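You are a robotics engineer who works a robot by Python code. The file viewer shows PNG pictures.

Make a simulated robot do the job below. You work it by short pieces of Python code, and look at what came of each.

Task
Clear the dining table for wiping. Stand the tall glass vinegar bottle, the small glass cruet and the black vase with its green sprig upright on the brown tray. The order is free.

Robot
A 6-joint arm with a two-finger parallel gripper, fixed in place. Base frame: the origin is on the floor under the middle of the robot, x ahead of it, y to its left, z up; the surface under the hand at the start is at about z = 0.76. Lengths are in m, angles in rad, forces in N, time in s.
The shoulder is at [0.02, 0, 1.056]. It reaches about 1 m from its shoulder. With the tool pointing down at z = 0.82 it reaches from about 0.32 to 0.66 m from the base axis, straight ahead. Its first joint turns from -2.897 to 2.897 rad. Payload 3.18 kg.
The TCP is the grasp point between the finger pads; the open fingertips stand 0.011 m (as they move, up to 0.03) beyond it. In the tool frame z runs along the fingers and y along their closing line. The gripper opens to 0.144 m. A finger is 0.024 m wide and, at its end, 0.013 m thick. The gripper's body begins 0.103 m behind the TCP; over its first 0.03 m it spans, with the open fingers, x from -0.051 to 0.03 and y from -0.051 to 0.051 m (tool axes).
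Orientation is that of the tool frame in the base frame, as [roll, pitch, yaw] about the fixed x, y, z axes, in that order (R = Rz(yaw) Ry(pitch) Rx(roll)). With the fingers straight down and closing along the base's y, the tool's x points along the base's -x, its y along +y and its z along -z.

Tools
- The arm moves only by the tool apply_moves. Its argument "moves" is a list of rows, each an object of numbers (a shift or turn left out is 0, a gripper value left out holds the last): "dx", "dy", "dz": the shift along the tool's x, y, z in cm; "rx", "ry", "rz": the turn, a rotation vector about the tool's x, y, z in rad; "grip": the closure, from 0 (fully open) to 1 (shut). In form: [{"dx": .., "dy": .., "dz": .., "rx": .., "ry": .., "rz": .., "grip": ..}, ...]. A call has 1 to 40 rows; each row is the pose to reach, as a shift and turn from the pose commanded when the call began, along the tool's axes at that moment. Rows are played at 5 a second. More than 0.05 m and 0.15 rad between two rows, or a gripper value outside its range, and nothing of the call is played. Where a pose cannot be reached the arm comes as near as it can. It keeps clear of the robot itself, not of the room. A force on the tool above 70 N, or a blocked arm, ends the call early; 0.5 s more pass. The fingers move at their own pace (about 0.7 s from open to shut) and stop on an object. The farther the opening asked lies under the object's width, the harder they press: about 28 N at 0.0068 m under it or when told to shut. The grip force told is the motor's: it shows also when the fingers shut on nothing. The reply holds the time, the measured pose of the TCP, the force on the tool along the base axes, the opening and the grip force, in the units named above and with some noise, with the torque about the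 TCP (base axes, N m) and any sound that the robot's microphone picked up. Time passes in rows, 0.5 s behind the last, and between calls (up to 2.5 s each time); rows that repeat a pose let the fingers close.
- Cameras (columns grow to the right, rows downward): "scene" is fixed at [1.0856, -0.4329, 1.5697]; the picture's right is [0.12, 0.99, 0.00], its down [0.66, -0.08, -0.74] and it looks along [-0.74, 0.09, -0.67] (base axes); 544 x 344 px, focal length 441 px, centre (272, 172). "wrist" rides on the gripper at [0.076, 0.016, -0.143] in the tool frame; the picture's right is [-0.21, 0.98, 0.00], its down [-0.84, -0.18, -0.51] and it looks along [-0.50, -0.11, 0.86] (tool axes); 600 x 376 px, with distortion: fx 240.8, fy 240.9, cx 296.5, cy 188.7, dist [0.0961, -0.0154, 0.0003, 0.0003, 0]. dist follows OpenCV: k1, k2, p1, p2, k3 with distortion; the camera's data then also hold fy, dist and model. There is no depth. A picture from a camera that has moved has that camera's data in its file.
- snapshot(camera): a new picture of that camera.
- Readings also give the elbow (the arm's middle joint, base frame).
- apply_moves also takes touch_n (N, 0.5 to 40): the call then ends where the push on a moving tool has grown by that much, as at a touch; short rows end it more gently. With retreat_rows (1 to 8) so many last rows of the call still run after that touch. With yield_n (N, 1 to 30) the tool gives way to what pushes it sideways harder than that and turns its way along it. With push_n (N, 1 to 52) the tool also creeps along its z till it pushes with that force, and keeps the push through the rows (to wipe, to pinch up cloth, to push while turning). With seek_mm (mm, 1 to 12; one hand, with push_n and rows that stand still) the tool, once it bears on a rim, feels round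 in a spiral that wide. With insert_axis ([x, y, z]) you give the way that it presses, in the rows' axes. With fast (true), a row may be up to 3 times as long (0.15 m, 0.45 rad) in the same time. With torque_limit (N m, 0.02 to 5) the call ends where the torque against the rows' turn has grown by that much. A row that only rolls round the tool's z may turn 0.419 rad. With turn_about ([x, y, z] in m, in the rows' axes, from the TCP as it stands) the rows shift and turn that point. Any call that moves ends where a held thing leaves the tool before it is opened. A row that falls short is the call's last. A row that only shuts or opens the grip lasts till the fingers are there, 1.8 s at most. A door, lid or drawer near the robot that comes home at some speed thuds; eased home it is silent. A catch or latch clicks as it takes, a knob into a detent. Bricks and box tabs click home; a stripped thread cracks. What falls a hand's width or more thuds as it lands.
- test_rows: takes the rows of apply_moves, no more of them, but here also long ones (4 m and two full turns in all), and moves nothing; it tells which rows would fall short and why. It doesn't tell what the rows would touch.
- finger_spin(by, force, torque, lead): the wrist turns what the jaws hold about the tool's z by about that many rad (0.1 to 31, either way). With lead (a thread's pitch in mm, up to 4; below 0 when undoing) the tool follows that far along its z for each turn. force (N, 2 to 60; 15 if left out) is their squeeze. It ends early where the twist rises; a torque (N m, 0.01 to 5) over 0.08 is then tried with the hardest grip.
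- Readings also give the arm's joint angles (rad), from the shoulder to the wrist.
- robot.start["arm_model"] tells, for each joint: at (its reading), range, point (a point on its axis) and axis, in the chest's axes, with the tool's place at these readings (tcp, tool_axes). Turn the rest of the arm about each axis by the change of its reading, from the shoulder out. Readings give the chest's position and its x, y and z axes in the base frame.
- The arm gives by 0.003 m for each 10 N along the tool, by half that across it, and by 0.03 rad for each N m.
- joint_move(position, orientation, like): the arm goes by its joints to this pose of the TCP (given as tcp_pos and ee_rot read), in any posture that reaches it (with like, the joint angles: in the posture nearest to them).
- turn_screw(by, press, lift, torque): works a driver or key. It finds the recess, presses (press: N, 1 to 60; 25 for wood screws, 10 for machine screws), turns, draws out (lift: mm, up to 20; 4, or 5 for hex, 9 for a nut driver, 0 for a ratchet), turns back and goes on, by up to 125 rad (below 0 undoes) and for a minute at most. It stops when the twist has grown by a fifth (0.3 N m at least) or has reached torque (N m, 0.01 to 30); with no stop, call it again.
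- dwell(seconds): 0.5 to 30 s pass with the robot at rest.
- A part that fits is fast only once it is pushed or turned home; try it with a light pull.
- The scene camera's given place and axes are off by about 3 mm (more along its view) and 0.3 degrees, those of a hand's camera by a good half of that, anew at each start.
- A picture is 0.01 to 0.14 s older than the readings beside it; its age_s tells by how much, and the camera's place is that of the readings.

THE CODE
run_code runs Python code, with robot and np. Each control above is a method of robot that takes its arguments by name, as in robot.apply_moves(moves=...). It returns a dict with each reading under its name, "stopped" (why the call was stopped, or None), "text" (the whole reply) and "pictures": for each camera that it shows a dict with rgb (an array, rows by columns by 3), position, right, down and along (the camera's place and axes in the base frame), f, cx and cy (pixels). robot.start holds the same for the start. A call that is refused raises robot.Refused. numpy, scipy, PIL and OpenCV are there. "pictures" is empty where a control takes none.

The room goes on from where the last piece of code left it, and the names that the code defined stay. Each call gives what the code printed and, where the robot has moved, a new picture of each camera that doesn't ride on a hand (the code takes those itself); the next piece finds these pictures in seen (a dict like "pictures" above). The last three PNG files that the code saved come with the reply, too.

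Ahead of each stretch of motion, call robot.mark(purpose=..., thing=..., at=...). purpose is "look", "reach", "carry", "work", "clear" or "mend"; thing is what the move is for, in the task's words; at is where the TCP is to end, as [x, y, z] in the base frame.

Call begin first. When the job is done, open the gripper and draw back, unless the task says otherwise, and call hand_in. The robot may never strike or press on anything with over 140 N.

Request:
begin()

```text
The code runs in /workdir/runs/start0.
time_s: 0.0
tcp_pos: [0.1653, -0.3189, 1.0059]
ee_rot: [-3.142, 0.004, 3.14]
force: [0.1, -0.1, 0.1]
torque: [0.0, -0.02, -0.02]
gripper_width: 0.1437
finger_force: 0.0
joint angles: [1.141, 0.054, 0.0, 2.171, 0.0, 0.916, -1.143]
elbow: [0.0454, -0.054, 1.4472]
chest position: [0.0008, 0.0001, 1.0562]
chest axes: [[1.0, -0.0004, 0.0], [0.0004, 1.0, 0.0], [0.0, 0.0, 1.0]]
at 0 s; pictures: scene
```

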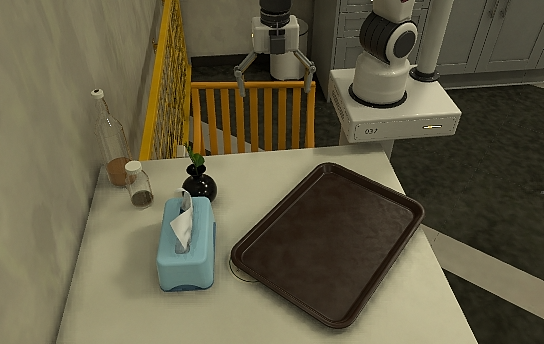

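```python
import numpy as np, cv2
from PIL import Image
print(robot.start.keys())
for k,v in robot.start.items():
    if k!='pictures': print(k,v)
s=robot.snapshot(camera='scene'); w=robot.snapshot(camera='wrist')
S0=s['pictures']['scene']; W0=w['pictures']['wrist']
for P in (S0,W0):
    print({k:v for k,v in P.items() if k!='rgb'})
def save(img,name,box=None,k=3):
    im=Image.fromarray(img)
    if box: im=im.crop(box)
    im=im.resize((im.width*k,im.height*k),Image.LANCZOS); im.save(name)
save(S0['rgb'],'s.png',k=3); save(W0['rgb'],'w.png',k=2); save(S0['rgb'],'sc.png',(80,70,260,300),5)
```

```text
dict_keys(['stopped', 'text', 'time_s', 'tcp_pos', 'ee_rot', 'force', 'torque', 'gripper_width', 'finger_force', 'joint angles', 'elbow', 'chest position', 'chest axes', 'pictures', 'arm_model'])
stopped None
text time_s: 0.0
tcp_pos: [0.1653, -0.3189, 1.0059]
ee_rot: [-3.142, 0.004, 3.14]
force: [0.1, -0.1, 0.1]
torque: [0.0, -0.02, -0.02]
gripper_width: 0.1437
finger_force: 0.0
joint angles: [1.141, 0.054, 0.0, 2.171, 0.0, 0.916, -1.143]
elbow: [0.0454, -0.054, 1.4472]
chest position: [0.0008, 0.0001, 1.0562]
chest axes: [[1.0, -0.0004, 0.0], [0.0004, 1.0, 0.0], [0.0, 0.0, 1.0]]
time_s 0.0
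tcp_pos [0.1653, -0.3189, 1.0059]
ee_rot [-3.142, 0.004, 3.14]
force [0.1, -0.1, 0.1]
torque [0.0, -0.02, -0.02]
gripper_width 0.1437
finger_force 0.0
joint angles [1.141, 0.054, 0.0, 2.171, 0.0, 0.916, -1.143]
elbow [0.0454, -0.054, 1.4472]
chest position [0.0008, 0.0001, 1.0562]
chest axes [[1.0, -0.0004, 0.0], [0.0004, 1.0, 0.0], [0.0, 0.0, 1.0]]
arm_model {'at': [1.14145, 0.05376, 0.0, 2.17084, 0.0007, 0.91577, -1.14284], 'range': [[-2.86234, 2.86234], [-1.46608, 2.05949], [0.0, 0.0], [0.03491, 2.56563], [-2.86234, 2.86234], [-2.00713, 0.95993], [-3.00197, 3.00197]], 'point': [[0.02, 0.0, -0.1684], [0.02, 0.0, 0.0], [0.0226, -0.0058, 0.1179], [0.0447, -0.054, 0.3908], [0.09, -0.1529, 0.3557], [0.1656, -0.3181, 0.2165], [0.1657, -0.3181, 0.1465]], 'axis': [[0.0, 0.0, -1.0], [0.9093, 0.4162, 0.0], [0.0, 0.0, 0.0], [0.9093, 0.4162, 0.0], [0.3303, -0.7217, -0.6083], [0.9095, 0.4158, 0.0006], [0.001, -0.0009, -1.0]], 'slides': [False, False, False, False, False, False, False], 'tcp': [0.1659, -0.3183, -0.0495], 'tool_axes': [[-1.0, -0.0009, -0.001], [-0.0009, 1.0, -0.0009], [0.001, -0.0009, -1.0]]}
{'position': array([ 1.0856, -0.4329,  1.5697]), 'right': array([0.1183, 0.993 , 0.    ]), 'down': array([ 0.6638, -0.0791, -0.7437]), 'along': array([-0.7385,  0.088 , -0.6685]), 'f': 440.7, 'cx': 272.0, 'cy': 172.0, 'age_s': 0.109}
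{'position': array([ 0.0902, -0.302 ,  1.1499]), 'right': array([ 0.2093,  0.9779, -0.0021]), 'down': array([ 0.8419, -0.1791,  0.5091]), 'along': array([ 0.4974, -0.1084, -0.8607]), 'f': 240.8, 'cx': 296.5, 'cy': 188.7, 'fy': 240.9, 'dist': array([ 0.0961, -0.0154,  0.0003,  0.0003,  0.    ]), 'model': 'radial', 'age_s': 0.12}
at 0 s; pictures: s.png, w.png, sc.png
```

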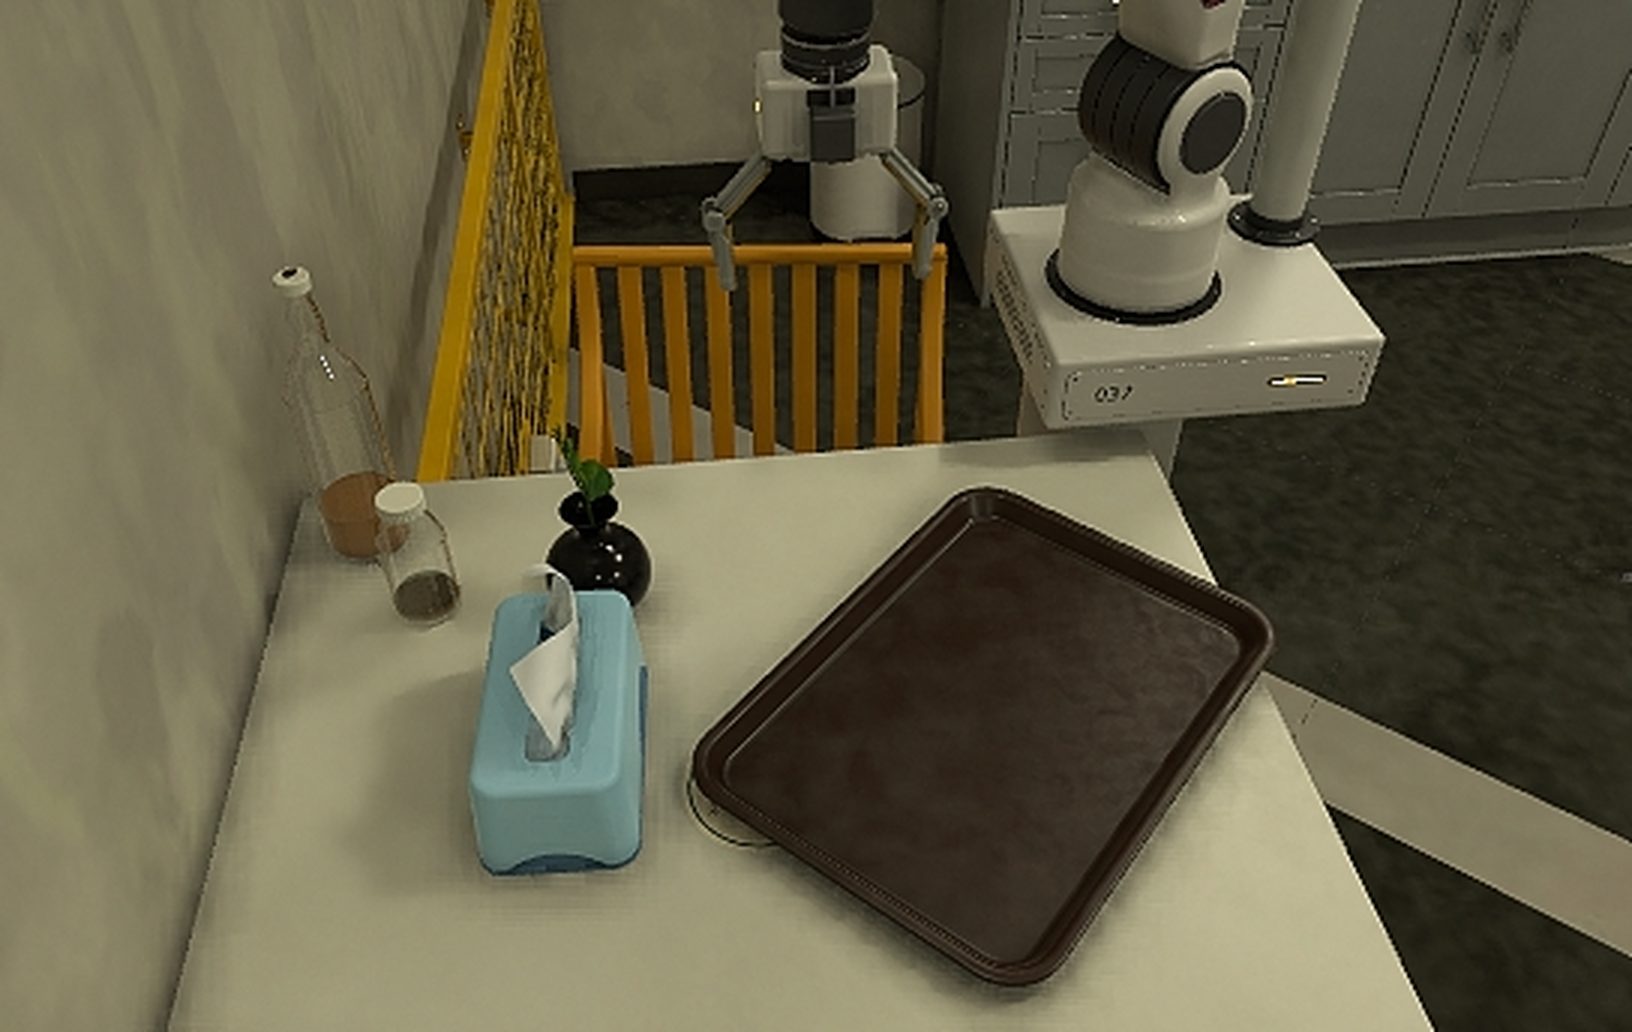

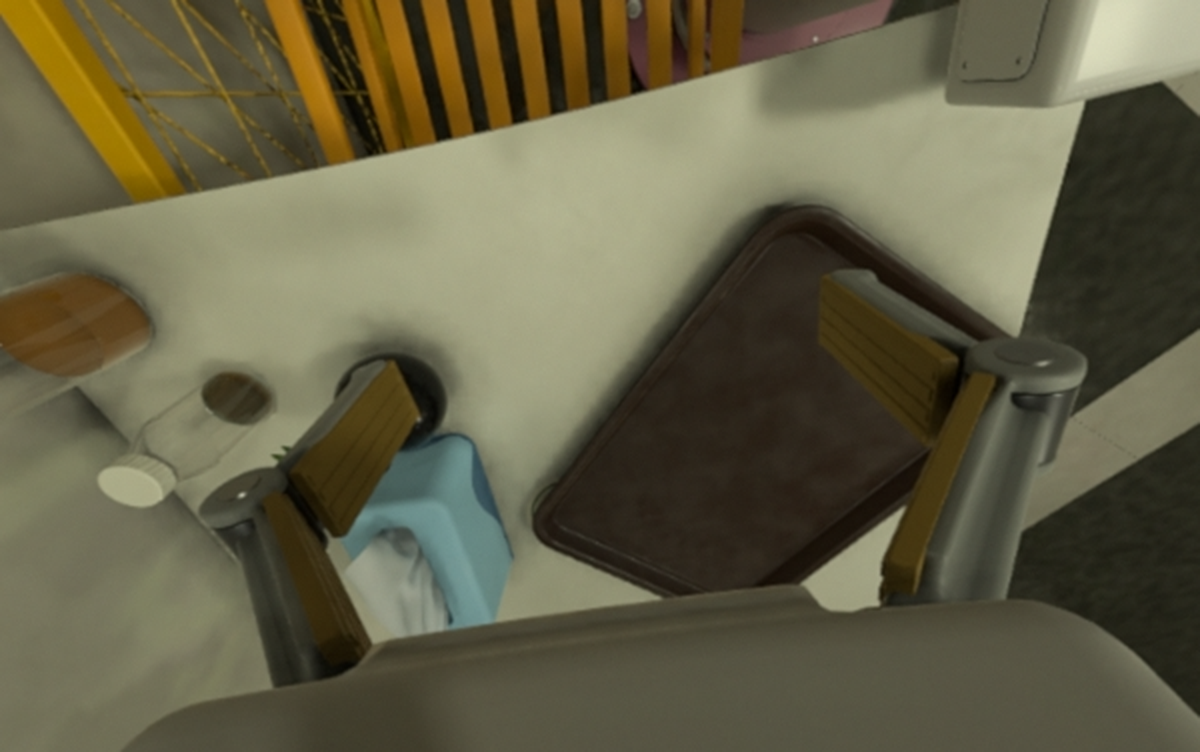

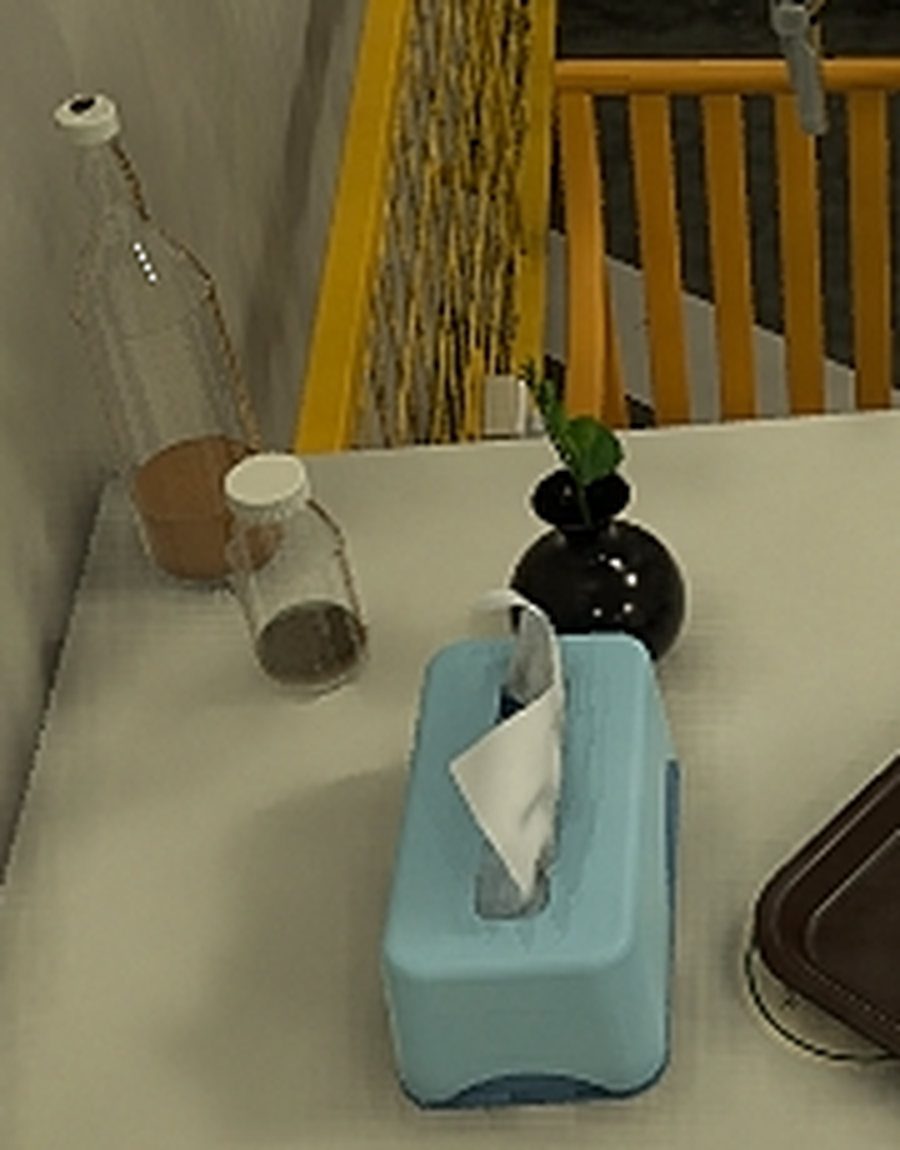

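```python
def avg(cam,n=8):
    L=[robot.snapshot(camera=cam)['pictures'][cam] for _ in range(n)]
    P=dict(L[-1]); P['rgb']=np.mean([l['rgb'].astype(float) for l in L],0).round().astype(np.uint8); return P
S0=avg('scene'); W0=avg('wrist')
def ray(P,u,v):
    if 'dist' in P:
        K=np.array([[P['f'],0,P['cx']],[0,P['fy'],P['cy']],[0,0,1.]])
        x,y=cv2.undistortPointsIter(np.array([[[u,v]]],float),K,np.array(P['dist']),None,None,(3,100,1e-9))[0,0]
    else: x,y=(u-P['cx'])/P['f'],(v-P['cy'])/P['f']
    d=np.array(P['along'])+x*np.array(P['right'])+y*np.array(P['down']); return d/np.linalg.norm(d)
def hit(P,u,v,z):
    d=ray(P,u,v); o=np.array(P['position']); return o+d*(z-o[2])/d[2]
def proj(P,X):
    X=np.atleast_2d(X)-np.array(P['position']); z=X@P['along']; x=X@P['right']/z; y=X@P['down']/z
    if 'dist' in P:
        k1,k2,p1,p2,k3=P['dist']; r2=x*x+y*y; q=1+k1*r2+k2*r2**2+k3*r2**3
        x,y=x*q+2*p1*x*y+p2*(r2+2*x*x), y*q+p1*(r2+2*y*y)+2*p2*x*y
    return np.c_[P['cx']+P['f']*x,P['cy']+P.get('fy',P['f'])*y]
def tri(obs):
    A=np.zeros((3,3));b=np.zeros(3)
    for P,u,v in obs:
        d=ray(P,u,v);M=np.eye(3)-np.outer(d,d);A+=M;b+=M@P['position']
    X=np.linalg.solve(A,b); return X,[np.round(proj(P,X)[0]-(u,v),1) for P,u,v in obs]
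from PIL import ImageDraw
def zoom(P,name,box,k=6,gain=1.0,gam=1.0,pts=None,grid=10):
    img=P['rgb'].astype(float)/255; img=np.clip(img*gain,0,1)**gam
    im=Image.fromarray((img*255).astype(np.uint8)).crop(box); im=im.resize((im.width*k,im.height*k),Image.BICUBIC)
    d=ImageDraw.Draw(im)
    for u in range((box[0]//grid+1)*grid,box[2],grid):
        x=(u-box[0]+.5)*k; d.line([x,0,x,8],fill=(255,0,0)); d.text((x+2,8),str(u),fill=(255,0,0))
    for v in range((box[1]//grid+1)*grid,box[3],grid):
        y=(v-box[1]+.5)*k; d.line([0,y,8,y],fill=(255,0,0)); d.text((10,y-4),str(v),fill=(255,0,0))
    if pts is not None:
        for u,v in pts:
            x=(u-box[0]+.5)*k;y=(v-box[1]+.5)*k; d.ellipse([x-1,y-1,x+1,y+1],fill=(255,0,255))
    im.save(name)
zoom(S0,'a.png',(215,225,305,305),12,1.2,0.7)
zoom(W0,'b.png',(240,215,330,300),12,1.2,0.7)
zoom(W0,'c.png',(0,110,260,330),5,1.2,0.8)
```

```text
at 0 s; pictures: a.png, b.png, c.png
```

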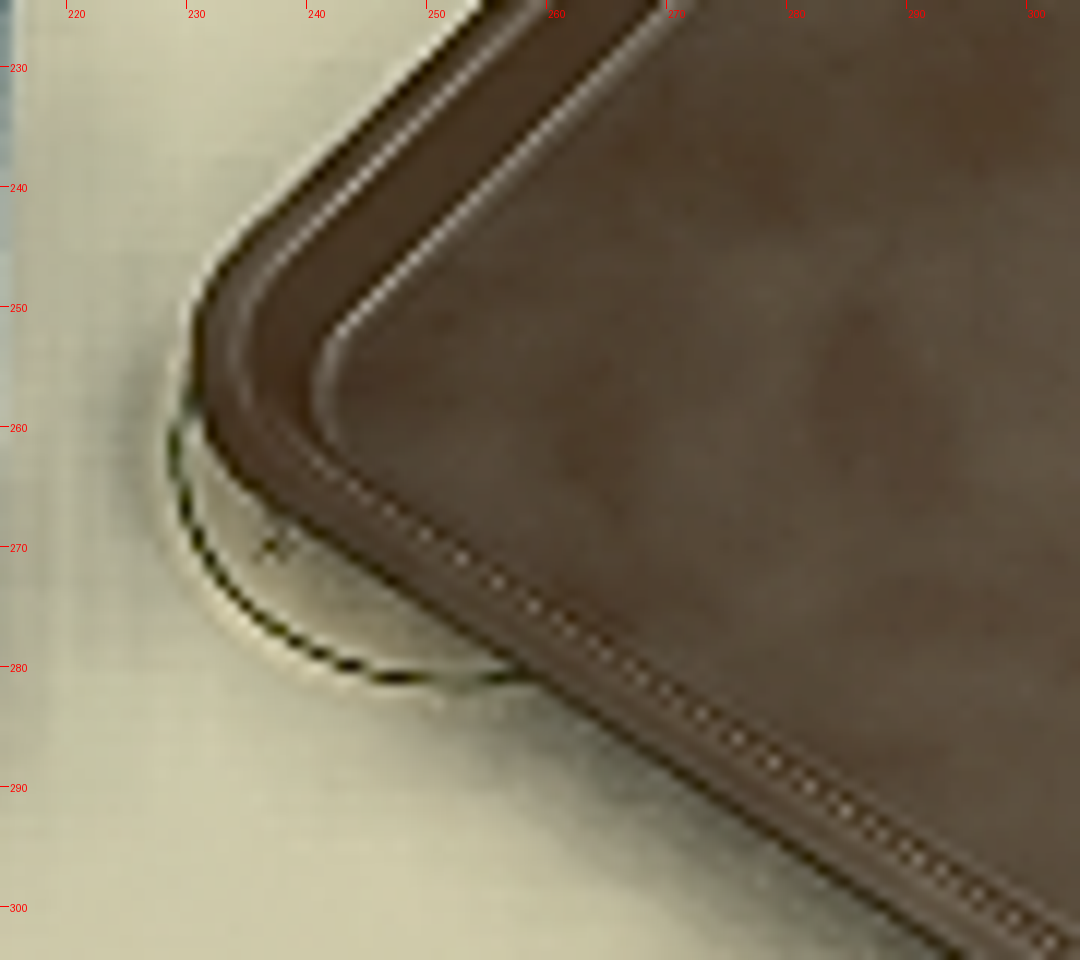

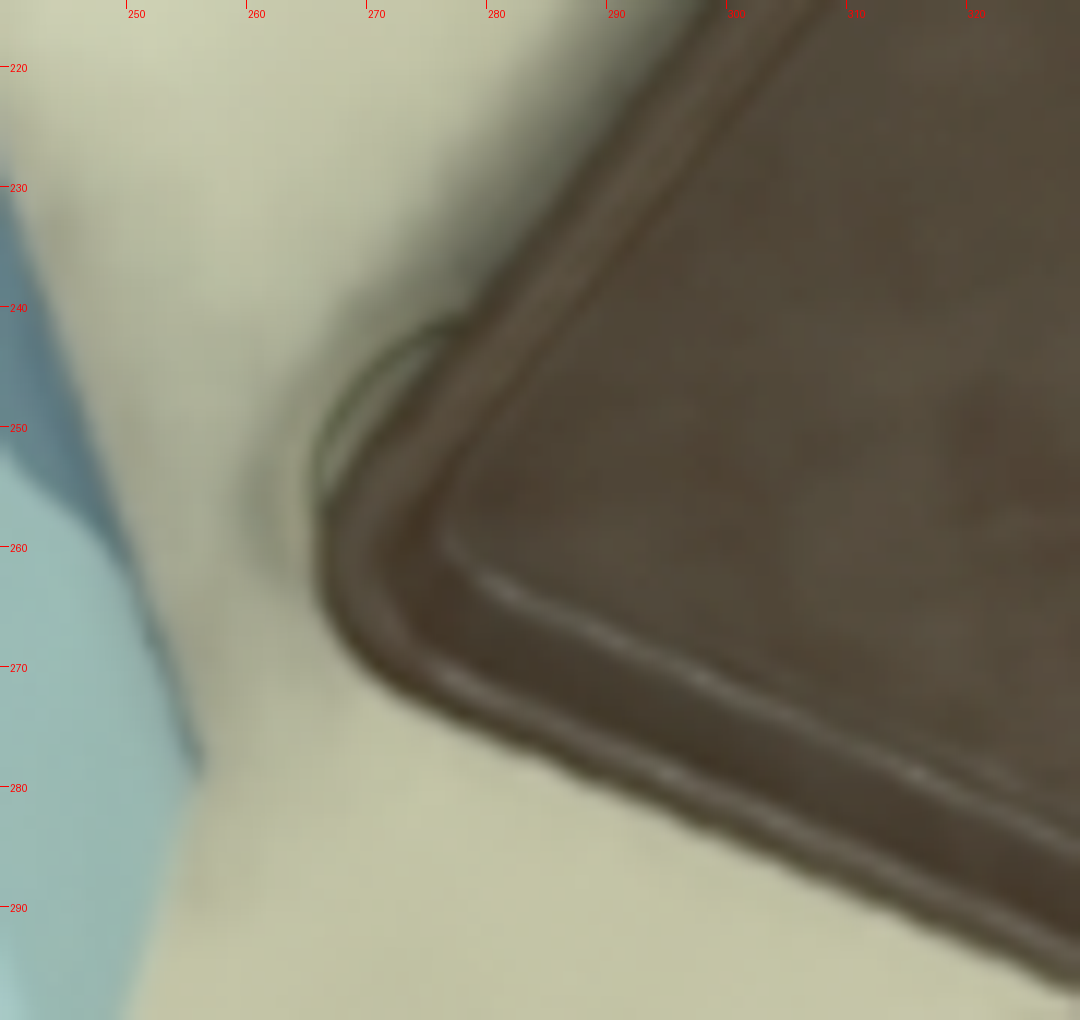

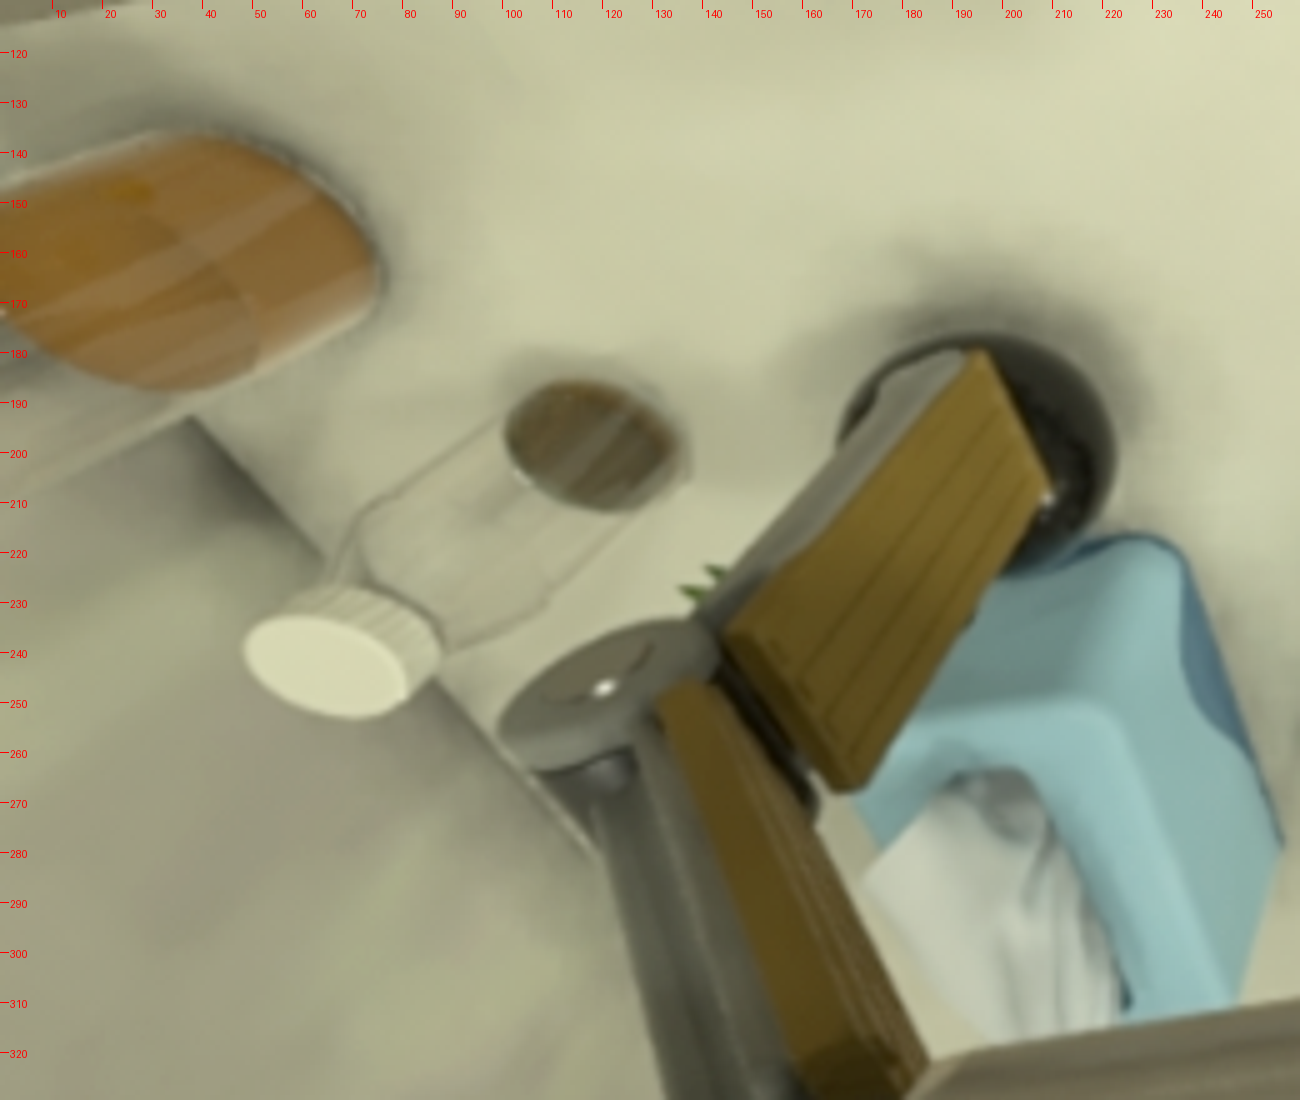

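```python
zoom(S0,'a.png',(80,80,170,220),8,1.2,0.9)
zoom(S0,'b.png',(165,130,235,220),12,1.3,0.7)
zoom(S0,'c.png',(220,150,440,340),6,1.3,0.7)
```

```text
at 0 s; pictures: a.png, b.png, c.png
```

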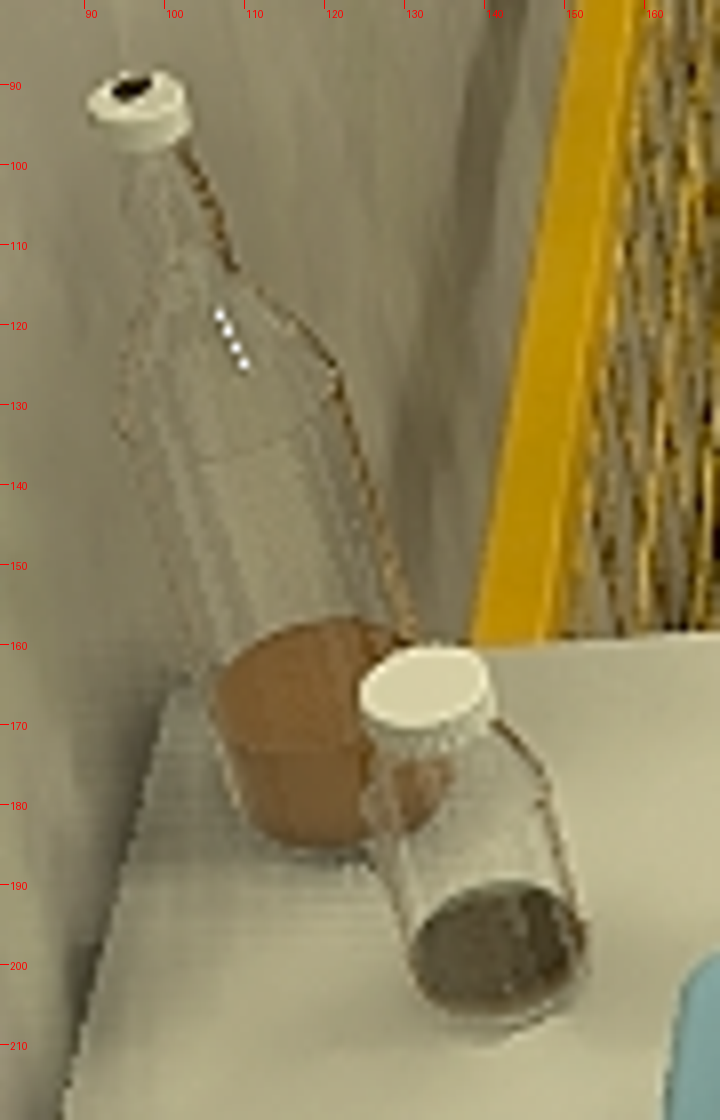

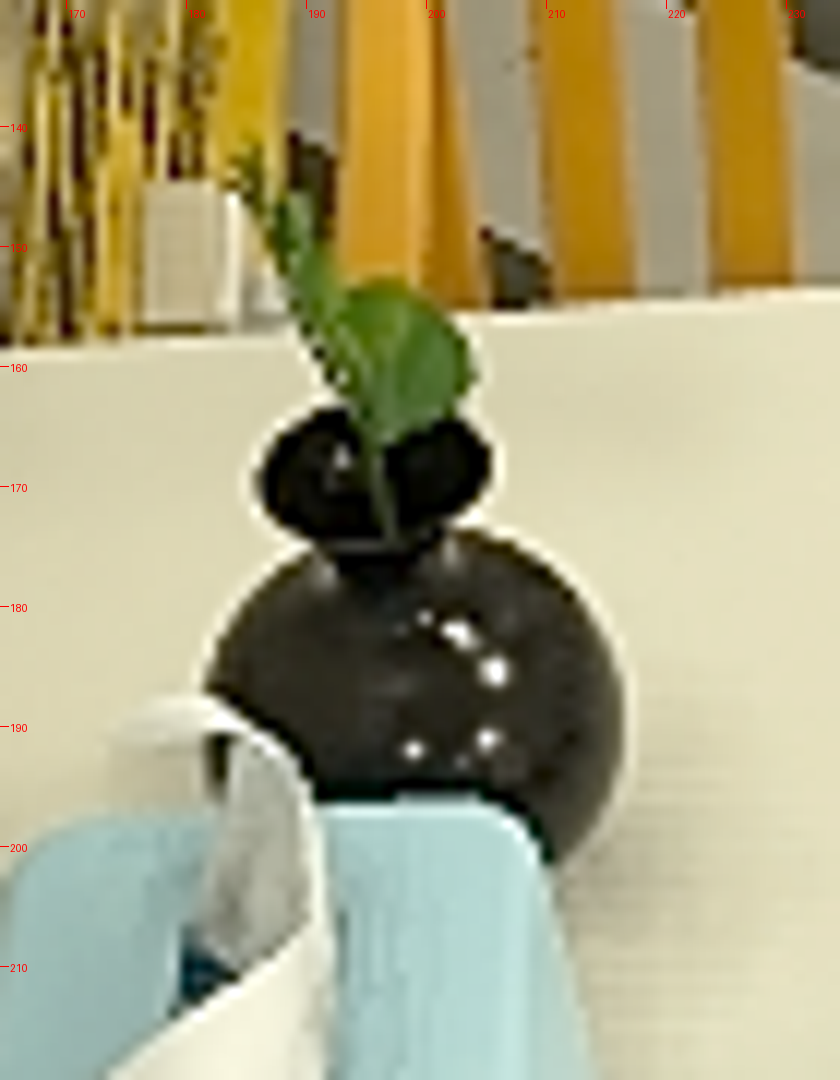

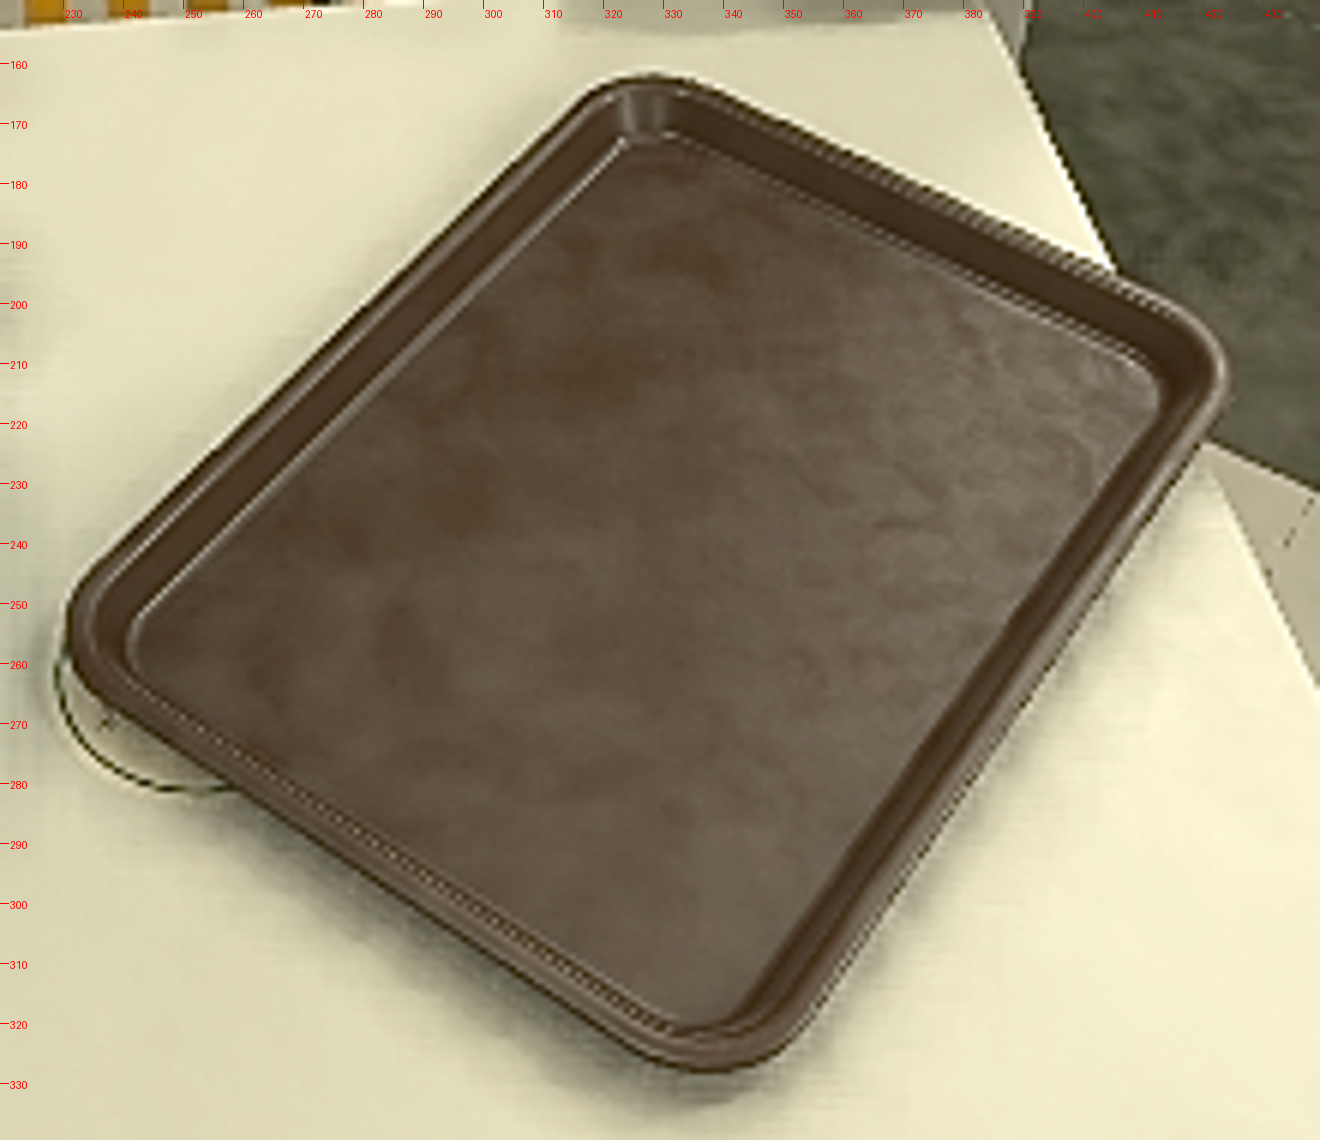

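```python
np.set_printoptions(precision=4,suppress=True)
print('cruet cap top',tri([(S0,132.5,165.2),(W0,64.5,242.8)]))
print('cruet liquid',tri([(S0,141.5,197.5),(W0,117.5,198.5)]))
print('vase body',tri([(S0,199,189.5),(W0,194.5,201.5)]))
print('sprig tip',tri([(S0,184.5,142.5),(W0,136,227)]))
print('bottle liquid top',tri([(S0,120,166),(W0,22,165)]))
print('tray corner left',tri([(S0,241.5,257),(W0,277,260)]))
print('tray corner far',tri([(S0,327,171.5),(W0,399,115)]))
for n,(u,v) in dict(bottlebase=(123,175.5),cruetbase=(142,199.5),tabFL=(101,165),tabFR=(382,142),tabNL=(56,343),tabNR=(478,343),boxNL=(160,291),boxNR=(213,288),boxFR=(216,222),coaster=(251,262)).items():
    print(n,hit(S0,u,v,0.76))
for n,(u,v) in dict(a=(241.5,257),b=(327,171.5),c=(412,214),d=(336,322)).items():
    print(n,hit(S0,u,v,0.765))
for n,(u,v) in dict(e1=(0,116),e2=(475,3),e3=(541,52),e4=(511,166),wall1=(37,192),wall2=(118,281),bb=(52,160),cb=(120,198)).items():
    print(n,hit(W0,u,v,0.76))
for z in (1.0,1.02,1.04,1.06): print(z,hit(S0,96.5,91.5,z))
for z in (0.85,.86,.87,.88,.89): print(z,hit(S0,195.5,169,z))
print('box top corner FR',tri([(S0,207,198),(W0,221,252)]))
```

```text
cruet cap top (array([ 0.2631, -0.6682,  0.882 ]), [array([0.1, 0.1]), array([-0.4,  0.1])])
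cruet liquid (array([ 0.2618, -0.6685,  0.7717]), [array([0.2, 0.2]), array([-0.5,  0.1])])
vase body (array([ 0.2801, -0.521 ,  0.8016]), [array([-0.2, -0.1]), array([ 0.3, -0. ])])
sprig tip (array([ 0.238 , -0.5382,  0.9152]), [array([1.9, 1.3]), array([-5.6,  1.1])])
bottle liquid top (array([ 0.1674, -0.7285,  0.8038]), [array([-0.2, -0.2]), array([ 0.9, -0. ])])
tray corner left (array([ 0.4773, -0.4292,  0.7715]), [array([-0.1, -0. ]), array([ 0.1, -0. ])])
tray corner far (array([ 0.215 , -0.1742,  0.7688]), [array([ 1.5, -0.5]), array([-3. ,  0.4])])
bottlebase [ 0.1573 -0.7311  0.76  ]
cruetbase [ 0.2566 -0.6706  0.76  ]
tabFL [ 0.1054 -0.7979  0.76  ]
tabFR [0.0973 0.0143 0.76  ]
tabNL [ 0.6297 -0.7962  0.76  ]
tabNR [0.7255 0.0083 0.76  ]
boxNL [ 0.5367 -0.6059  0.76  ]
boxNR [ 0.5426 -0.4945  0.76  ]
boxFR [ 0.3562 -0.4836  0.76  ]
coaster [ 0.4849 -0.4087  0.76  ]
a [ 0.4725 -0.4289  0.765 ]
b [ 0.2124 -0.1774  0.765 ]
c [ 0.3916 -0.002   0.765 ]
d [ 0.6531 -0.2537  0.765 ]
e1 [ 0.1026 -0.7529  0.76  ]
e2 [ 0.1028 -0.0823  0.76  ]
e3 [0.1779 0.0077 0.76  ]
e4 [0.3471 0.0108 0.76  ]
wall1 [ 0.2269 -0.7992  0.76  ]
wall2 [ 0.4696 -0.8001  0.76  ]
bb [ 0.1779 -0.7337  0.76  ]
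cb [ 0.2671 -0.6741  0.76  ]
1.0 [ 0.1157 -0.7463  1.    ]
1.02 [ 0.1497 -0.7353  1.02  ]
1.04 [ 0.1838 -0.7243  1.04  ]
1.06 [ 0.2178 -0.7133  1.06  ]
0.85 [ 0.2573 -0.5238  0.85  ]
0.86 [ 0.2688 -0.5226  0.86  ]
0.87 [ 0.2803 -0.5213  0.87  ]
0.88 [ 0.2918 -0.5201  0.88  ]
0.89 [ 0.3033 -0.5188  0.89  ]
box top corner FR (array([ 0.3605, -0.4945,  0.8475]), [array([1.1, 0.4]), array([-1.6,  0.3])])
at 0 s; pictures: none, as the robot has not moved
```

```python
from scipy.spatial.transform import Rotation as Rot, Slerp
from scipy.optimize import least_squares
AM=robot.start['arm_model']; CH=np.array([0,0,1.056])
def fk(q,pts=False):
    R=np.eye(3); t=np.zeros(3); P=[]
    for i in range(7):
        a=np.array(AM['axis'][i],float); p=np.array(AM['point'][i]); P.append(R@p+t+CH)
        if np.linalg.norm(a)<.5: continue
        Ri=Rot.from_rotvec(a/np.linalg.norm(a)*(q[i]-AM['at'][i])).as_matrix()
        t=t+R@(p-Ri@p); R=R@Ri
    p=R@np.array(AM['tcp'])+t+CH; Rt=R@Rot.from_matrix(np.array(AM['tool_axes']).T).as_matrix()
    return (p,Rt,np.array(P)) if pts else (p,Rt)
IDX=[0,1,3,4,5,6]; RG=np.array(AM['range'])
def ik(p,R,q0):
    def f(x):
        q=np.zeros(7);q[IDX]=x; pp,RR=fk(q); return np.r_[pp-p,0.3*Rot.from_matrix(RR@R.T).as_rotvec()]
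    r=least_squares(f,np.array(q0)[IDX]); q=np.zeros(7);q[IDX]=r.x
    return q,np.linalg.norm(r.fun),np.min(np.minimum(q-RG[:,0],RG[:,1]-q)[IDX])
def ori(az,tilt):
    az,tilt=np.radians([az,tilt]); z=np.array([np.cos(az)*np.sin(tilt),np.sin(az)*np.sin(tilt),-np.cos(tilt)])
    y=np.array([-np.sin(az),np.cos(az),0]); return np.c_[np.cross(y,z),y,z]
Q0=np.array(AM['at'])
def show(n,p,az,t):
    q,e,m=ik(np.array(p),ori(az,t),[-np.arctan2(p[1],p[0]),.6,0,2.0,0,-.4,0]); print(n,p,az,t,q.round(2),'err %.3f margin %.2f'%(e,m))
for t in (40,50,60):
    show('vase',(0.28,-0.521,0.803),-20,t)
    show('cruet',(0.262,-0.668,0.83),-65,t)
    show('bottle',(0.167,-0.729,0.90),-78,t)
    for p in [(0.46,-0.13,0.81),(0.55,-0.24,0.84),(0.44,-0.30,0.91)]:
        for az in (-30,0,20): show('  tray',p,az,t)
def circ(c,r,z,n=40):
    a=np.linspace(0,2*np.pi,n,endpoint=False); return np.c_[c[0]+r*np.cos(a),c[1]+r*np.sin(a),np.full(n,z)]
B=(0.167,-0.729);Cr=(0.2625,-0.6683);V=(0.280,-0.521)
M=np.vstack([circ(B,.0365,z) for z in (.762,.804,.93)]+[circ(B,.014,1.03)]+[circ(Cr,.028,z) for z in (.762,.84)]+[circ(Cr,.0195,.882)]+[circ(V,.044,.802),circ(V,.023,.87)])
zoom(S0,'a.png',(80,80,230,220),8,1.2,0.9,proj(S0,M))
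zoom(W0,'b.png',(0,110,260,290),5,1.2,0.9,proj(W0,M))
for z in (.8,.85,.9,.95,1.0): print('chair',z,hit(S0,192,85,z),hit(S0,314,84,z),'fence',hit(S0,143,160,z),hit(S0,166,10,z), hit(W0,75,95,z),hit(W0,15,10,z))
```

```text
vase (0.28, -0.521, 0.803) -20 40 [ 1.36  0.8   0.    1.95 -1.53 -0.58  0.64] err 0.000 margin 0.62
cruet (0.262, -0.668, 0.83) -65 40 [ 1.25  0.84  0.    1.7  -0.67 -0.12  0.58] err 0.000 margin 0.87
bottle (0.167, -0.729, 0.9) -78 40 [ 1.37  0.78  0.    1.56  0.08  0.11 -0.09] err 0.000 margin 0.85
  tray (0.46, -0.13, 0.81) -30 40 [ 0.15  0.63  0.    2.53  0.36 -0.71  0.01] err 0.000 margin 0.04
  tray (0.46, -0.13, 0.81) 0 40 [ 0.45  0.63  0.    2.52 -0.45 -0.71 -0.01] err 0.000 margin 0.05
  tray (0.46, -0.13, 0.81) 20 40 [ 0.59  0.65  0.    2.4  -1.04 -0.65  0.12] err 0.000 margin 0.16
  tray (0.55, -0.24, 0.84) -30 40 [ 0.38  0.64  0.    2.17  0.25 -0.37 -0.13] err 0.000 margin 0.40
  tray (0.55, -0.24, 0.84) 0 40 [ 0.59  0.66  0.    2.1  -1.03 -0.43  0.51] err 0.000 margin 0.46
  tray (0.55, -0.24, 0.84) 20 40 [ 0.68  0.72  0.    1.95 -1.66 -0.59  0.78] err 0.000 margin 0.61
  tray (0.44, -0.3, 0.91) -30 40 [ 0.67  0.37  0.    2.37 -0.31 -0.3   0.19] err 0.000 margin 0.20
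  tray (0.44, -0.3, 0.91) 0 40 [ 0.88  0.44  0.    2.23 -1.54 -0.52  0.79] err 0.000 margin 0.34
  tray (0.44, -0.3, 0.91) 20 40 [ 0.94  0.52  0.    2.05 -1.97 -0.74  0.87] err 0.000 margin 0.51
vase (0.28, -0.521, 0.803) -20 50 [ 1.42  0.86  0.    1.99 -1.33 -0.76  0.38] err 0.000 margin 0.57
cruet (0.262, -0.668, 0.83) -65 50 [ 1.26  0.86  0.    1.82 -0.24 -0.41  0.14] err 0.000 margin 0.75
bottle (0.167, -0.729, 0.9) -78 50 [ 1.38  0.77  0.    1.7  -0.05 -0.21  0.04] err 0.000 margin 0.86
  tray (0.46, -0.13, 0.81) -30 50 [ 0.11  0.75  0.    2.6   0.36 -1.06  0.09] err 0.000 margin -0.03
  tray (0.46, -0.13, 0.81) 0 50 [ 0.5   0.75  0.    2.58 -0.44 -1.04 -0.11] err 0.000 margin -0.02
  tray (0.46, -0.13, 0.81) 20 50 [ 0.68  0.75  0.    2.44 -1.   -0.9  -0.05] err 0.000 margin 0.13
  tray (0.55, -0.24, 0.84) -30 50 [ 0.37  0.69  0.    2.27  0.18 -0.69 -0.04] err 0.000 margin 0.30
  tray (0.55, -0.24, 0.84) 0 50 [ 0.63  0.71  0.    2.18 -0.8  -0.69  0.23] err 0.000 margin 0.38
  tray (0.55, -0.24, 0.84) 20 50 [ 0.74  0.77  0.    2.   -1.43 -0.76  0.48] err 0.000 margin 0.56
  tray (0.44, -0.3, 0.91) -30 50 [ 0.68  0.42  0.    2.48 -0.21 -0.64  0.06] err 0.000 margin 0.09
  tray (0.44, -0.3, 0.91) 0 50 [ 0.95  0.49  0.    2.3  -1.25 -0.71  0.43] err 0.000 margin 0.26
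  tray (0.44, -0.3, 0.91) 20 50 [ 1.02  0.58  0.    2.09 -1.77 -0.87  0.62] err 0.000 margin 0.48
vase (0.28, -0.521, 0.803) -20 60 [ 1.47  0.94  0.    2.   -1.24 -0.97  0.22] err 0.000 margin 0.56
cruet (0.262, -0.668, 0.83) -65 60 [ 1.27  0.91  0.    1.9  -0.17 -0.71  0.07] err 0.000 margin 0.67
bottle (0.167, -0.729, 0.9) -78 60 [ 1.38  0.8   0.    1.81 -0.03 -0.51  0.02] err 0.000 margin 0.76
  tray (0.46, -0.13, 0.81) -30 60 [ 0.06  0.9   0.    2.63  0.4  -1.4   0.17] err 0.000 margin -0.06
  tray (0.46, -0.13, 0.81) 0 60 [ 0.56  0.9   0.    2.61 -0.49 -1.37 -0.19] err 0.000 margin -0.04
  tray (0.46, -0.13, 0.81) 20 60 [ 0.75  0.87  0.    2.44 -1.02 -1.13 -0.17] err 0.000 margin 0.12
  tray (0.55, -0.24, 0.84) -30 60 [ 0.36  0.78  0.    2.33  0.17 -1.02 -0.01] err 0.000 margin 0.24
  tray (0.55, -0.24, 0.84) 0 60 [ 0.68  0.8   0.    2.23 -0.72 -0.96  0.08] err 0.000 margin 0.33
  tray (0.55, -0.24, 0.84) 20 60 [ 0.79  0.85  0.    2.02 -1.31 -0.95  0.3 ] err 0.000 margin 0.54
  tray (0.44, -0.3, 0.91) -30 60 [ 0.7   0.53  0.    2.56 -0.18 -0.99  0.01] err 0.000 margin 0.01
  tray (0.44, -0.3, 0.91) 0 60 [ 1.01  0.58  0.    2.35 -1.13 -0.95  0.22] err 0.000 margin 0.21
  tray (0.44, -0.3, 0.91) 20 60 [ 1.08  0.66  0.    2.11 -1.65 -1.03  0.43] err 0.000 margin 0.46
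chair 0.8 [-0.229 -0.546  0.8  ] [-0.187  -0.1392  0.8   ] fence [ 0.1462 -0.671   0.8   ] [-0.8838 -0.6701  0.8   ] [ 0.0941 -0.5981  0.8   ] [ 0.0069 -0.5992  0.8   ]
chair 0.85 [-0.1436 -0.5386  0.85  ] [-0.1044 -0.1583  0.85  ] fence [ 0.2072 -0.6555  0.85  ] [-0.7559 -0.6547  0.85  ] [ 0.0936 -0.5558  0.85  ] [ 0.0188 -0.5567  0.85  ]
chair 0.9 [-0.0582 -0.5313  0.9   ] [-0.0217 -0.1773  0.9   ] fence [ 0.2682 -0.64    0.9   ] [-0.6279 -0.6393  0.9   ] [ 0.093  -0.5135  0.9   ] [ 0.0307 -0.5143  0.9   ]
chair 0.95 [ 0.0272 -0.5239  0.95  ] [ 0.061  -0.1964  0.95  ] fence [ 0.3292 -0.6246  0.95  ] [-0.5    -0.6239  0.95  ] [ 0.0924 -0.4711  0.95  ] [ 0.0426 -0.4718  0.95  ]
chair 1.0 [ 0.1126 -0.5166  1.    ] [ 0.1436 -0.2155  1.    ] fence [ 0.3903 -0.6091  1.    ] [-0.3721 -0.6085  1.    ] [ 0.0919 -0.4288  1.    ] [ 0.0545 -0.4293  1.    ]
at 0 s; pictures: a.png, b.png
```

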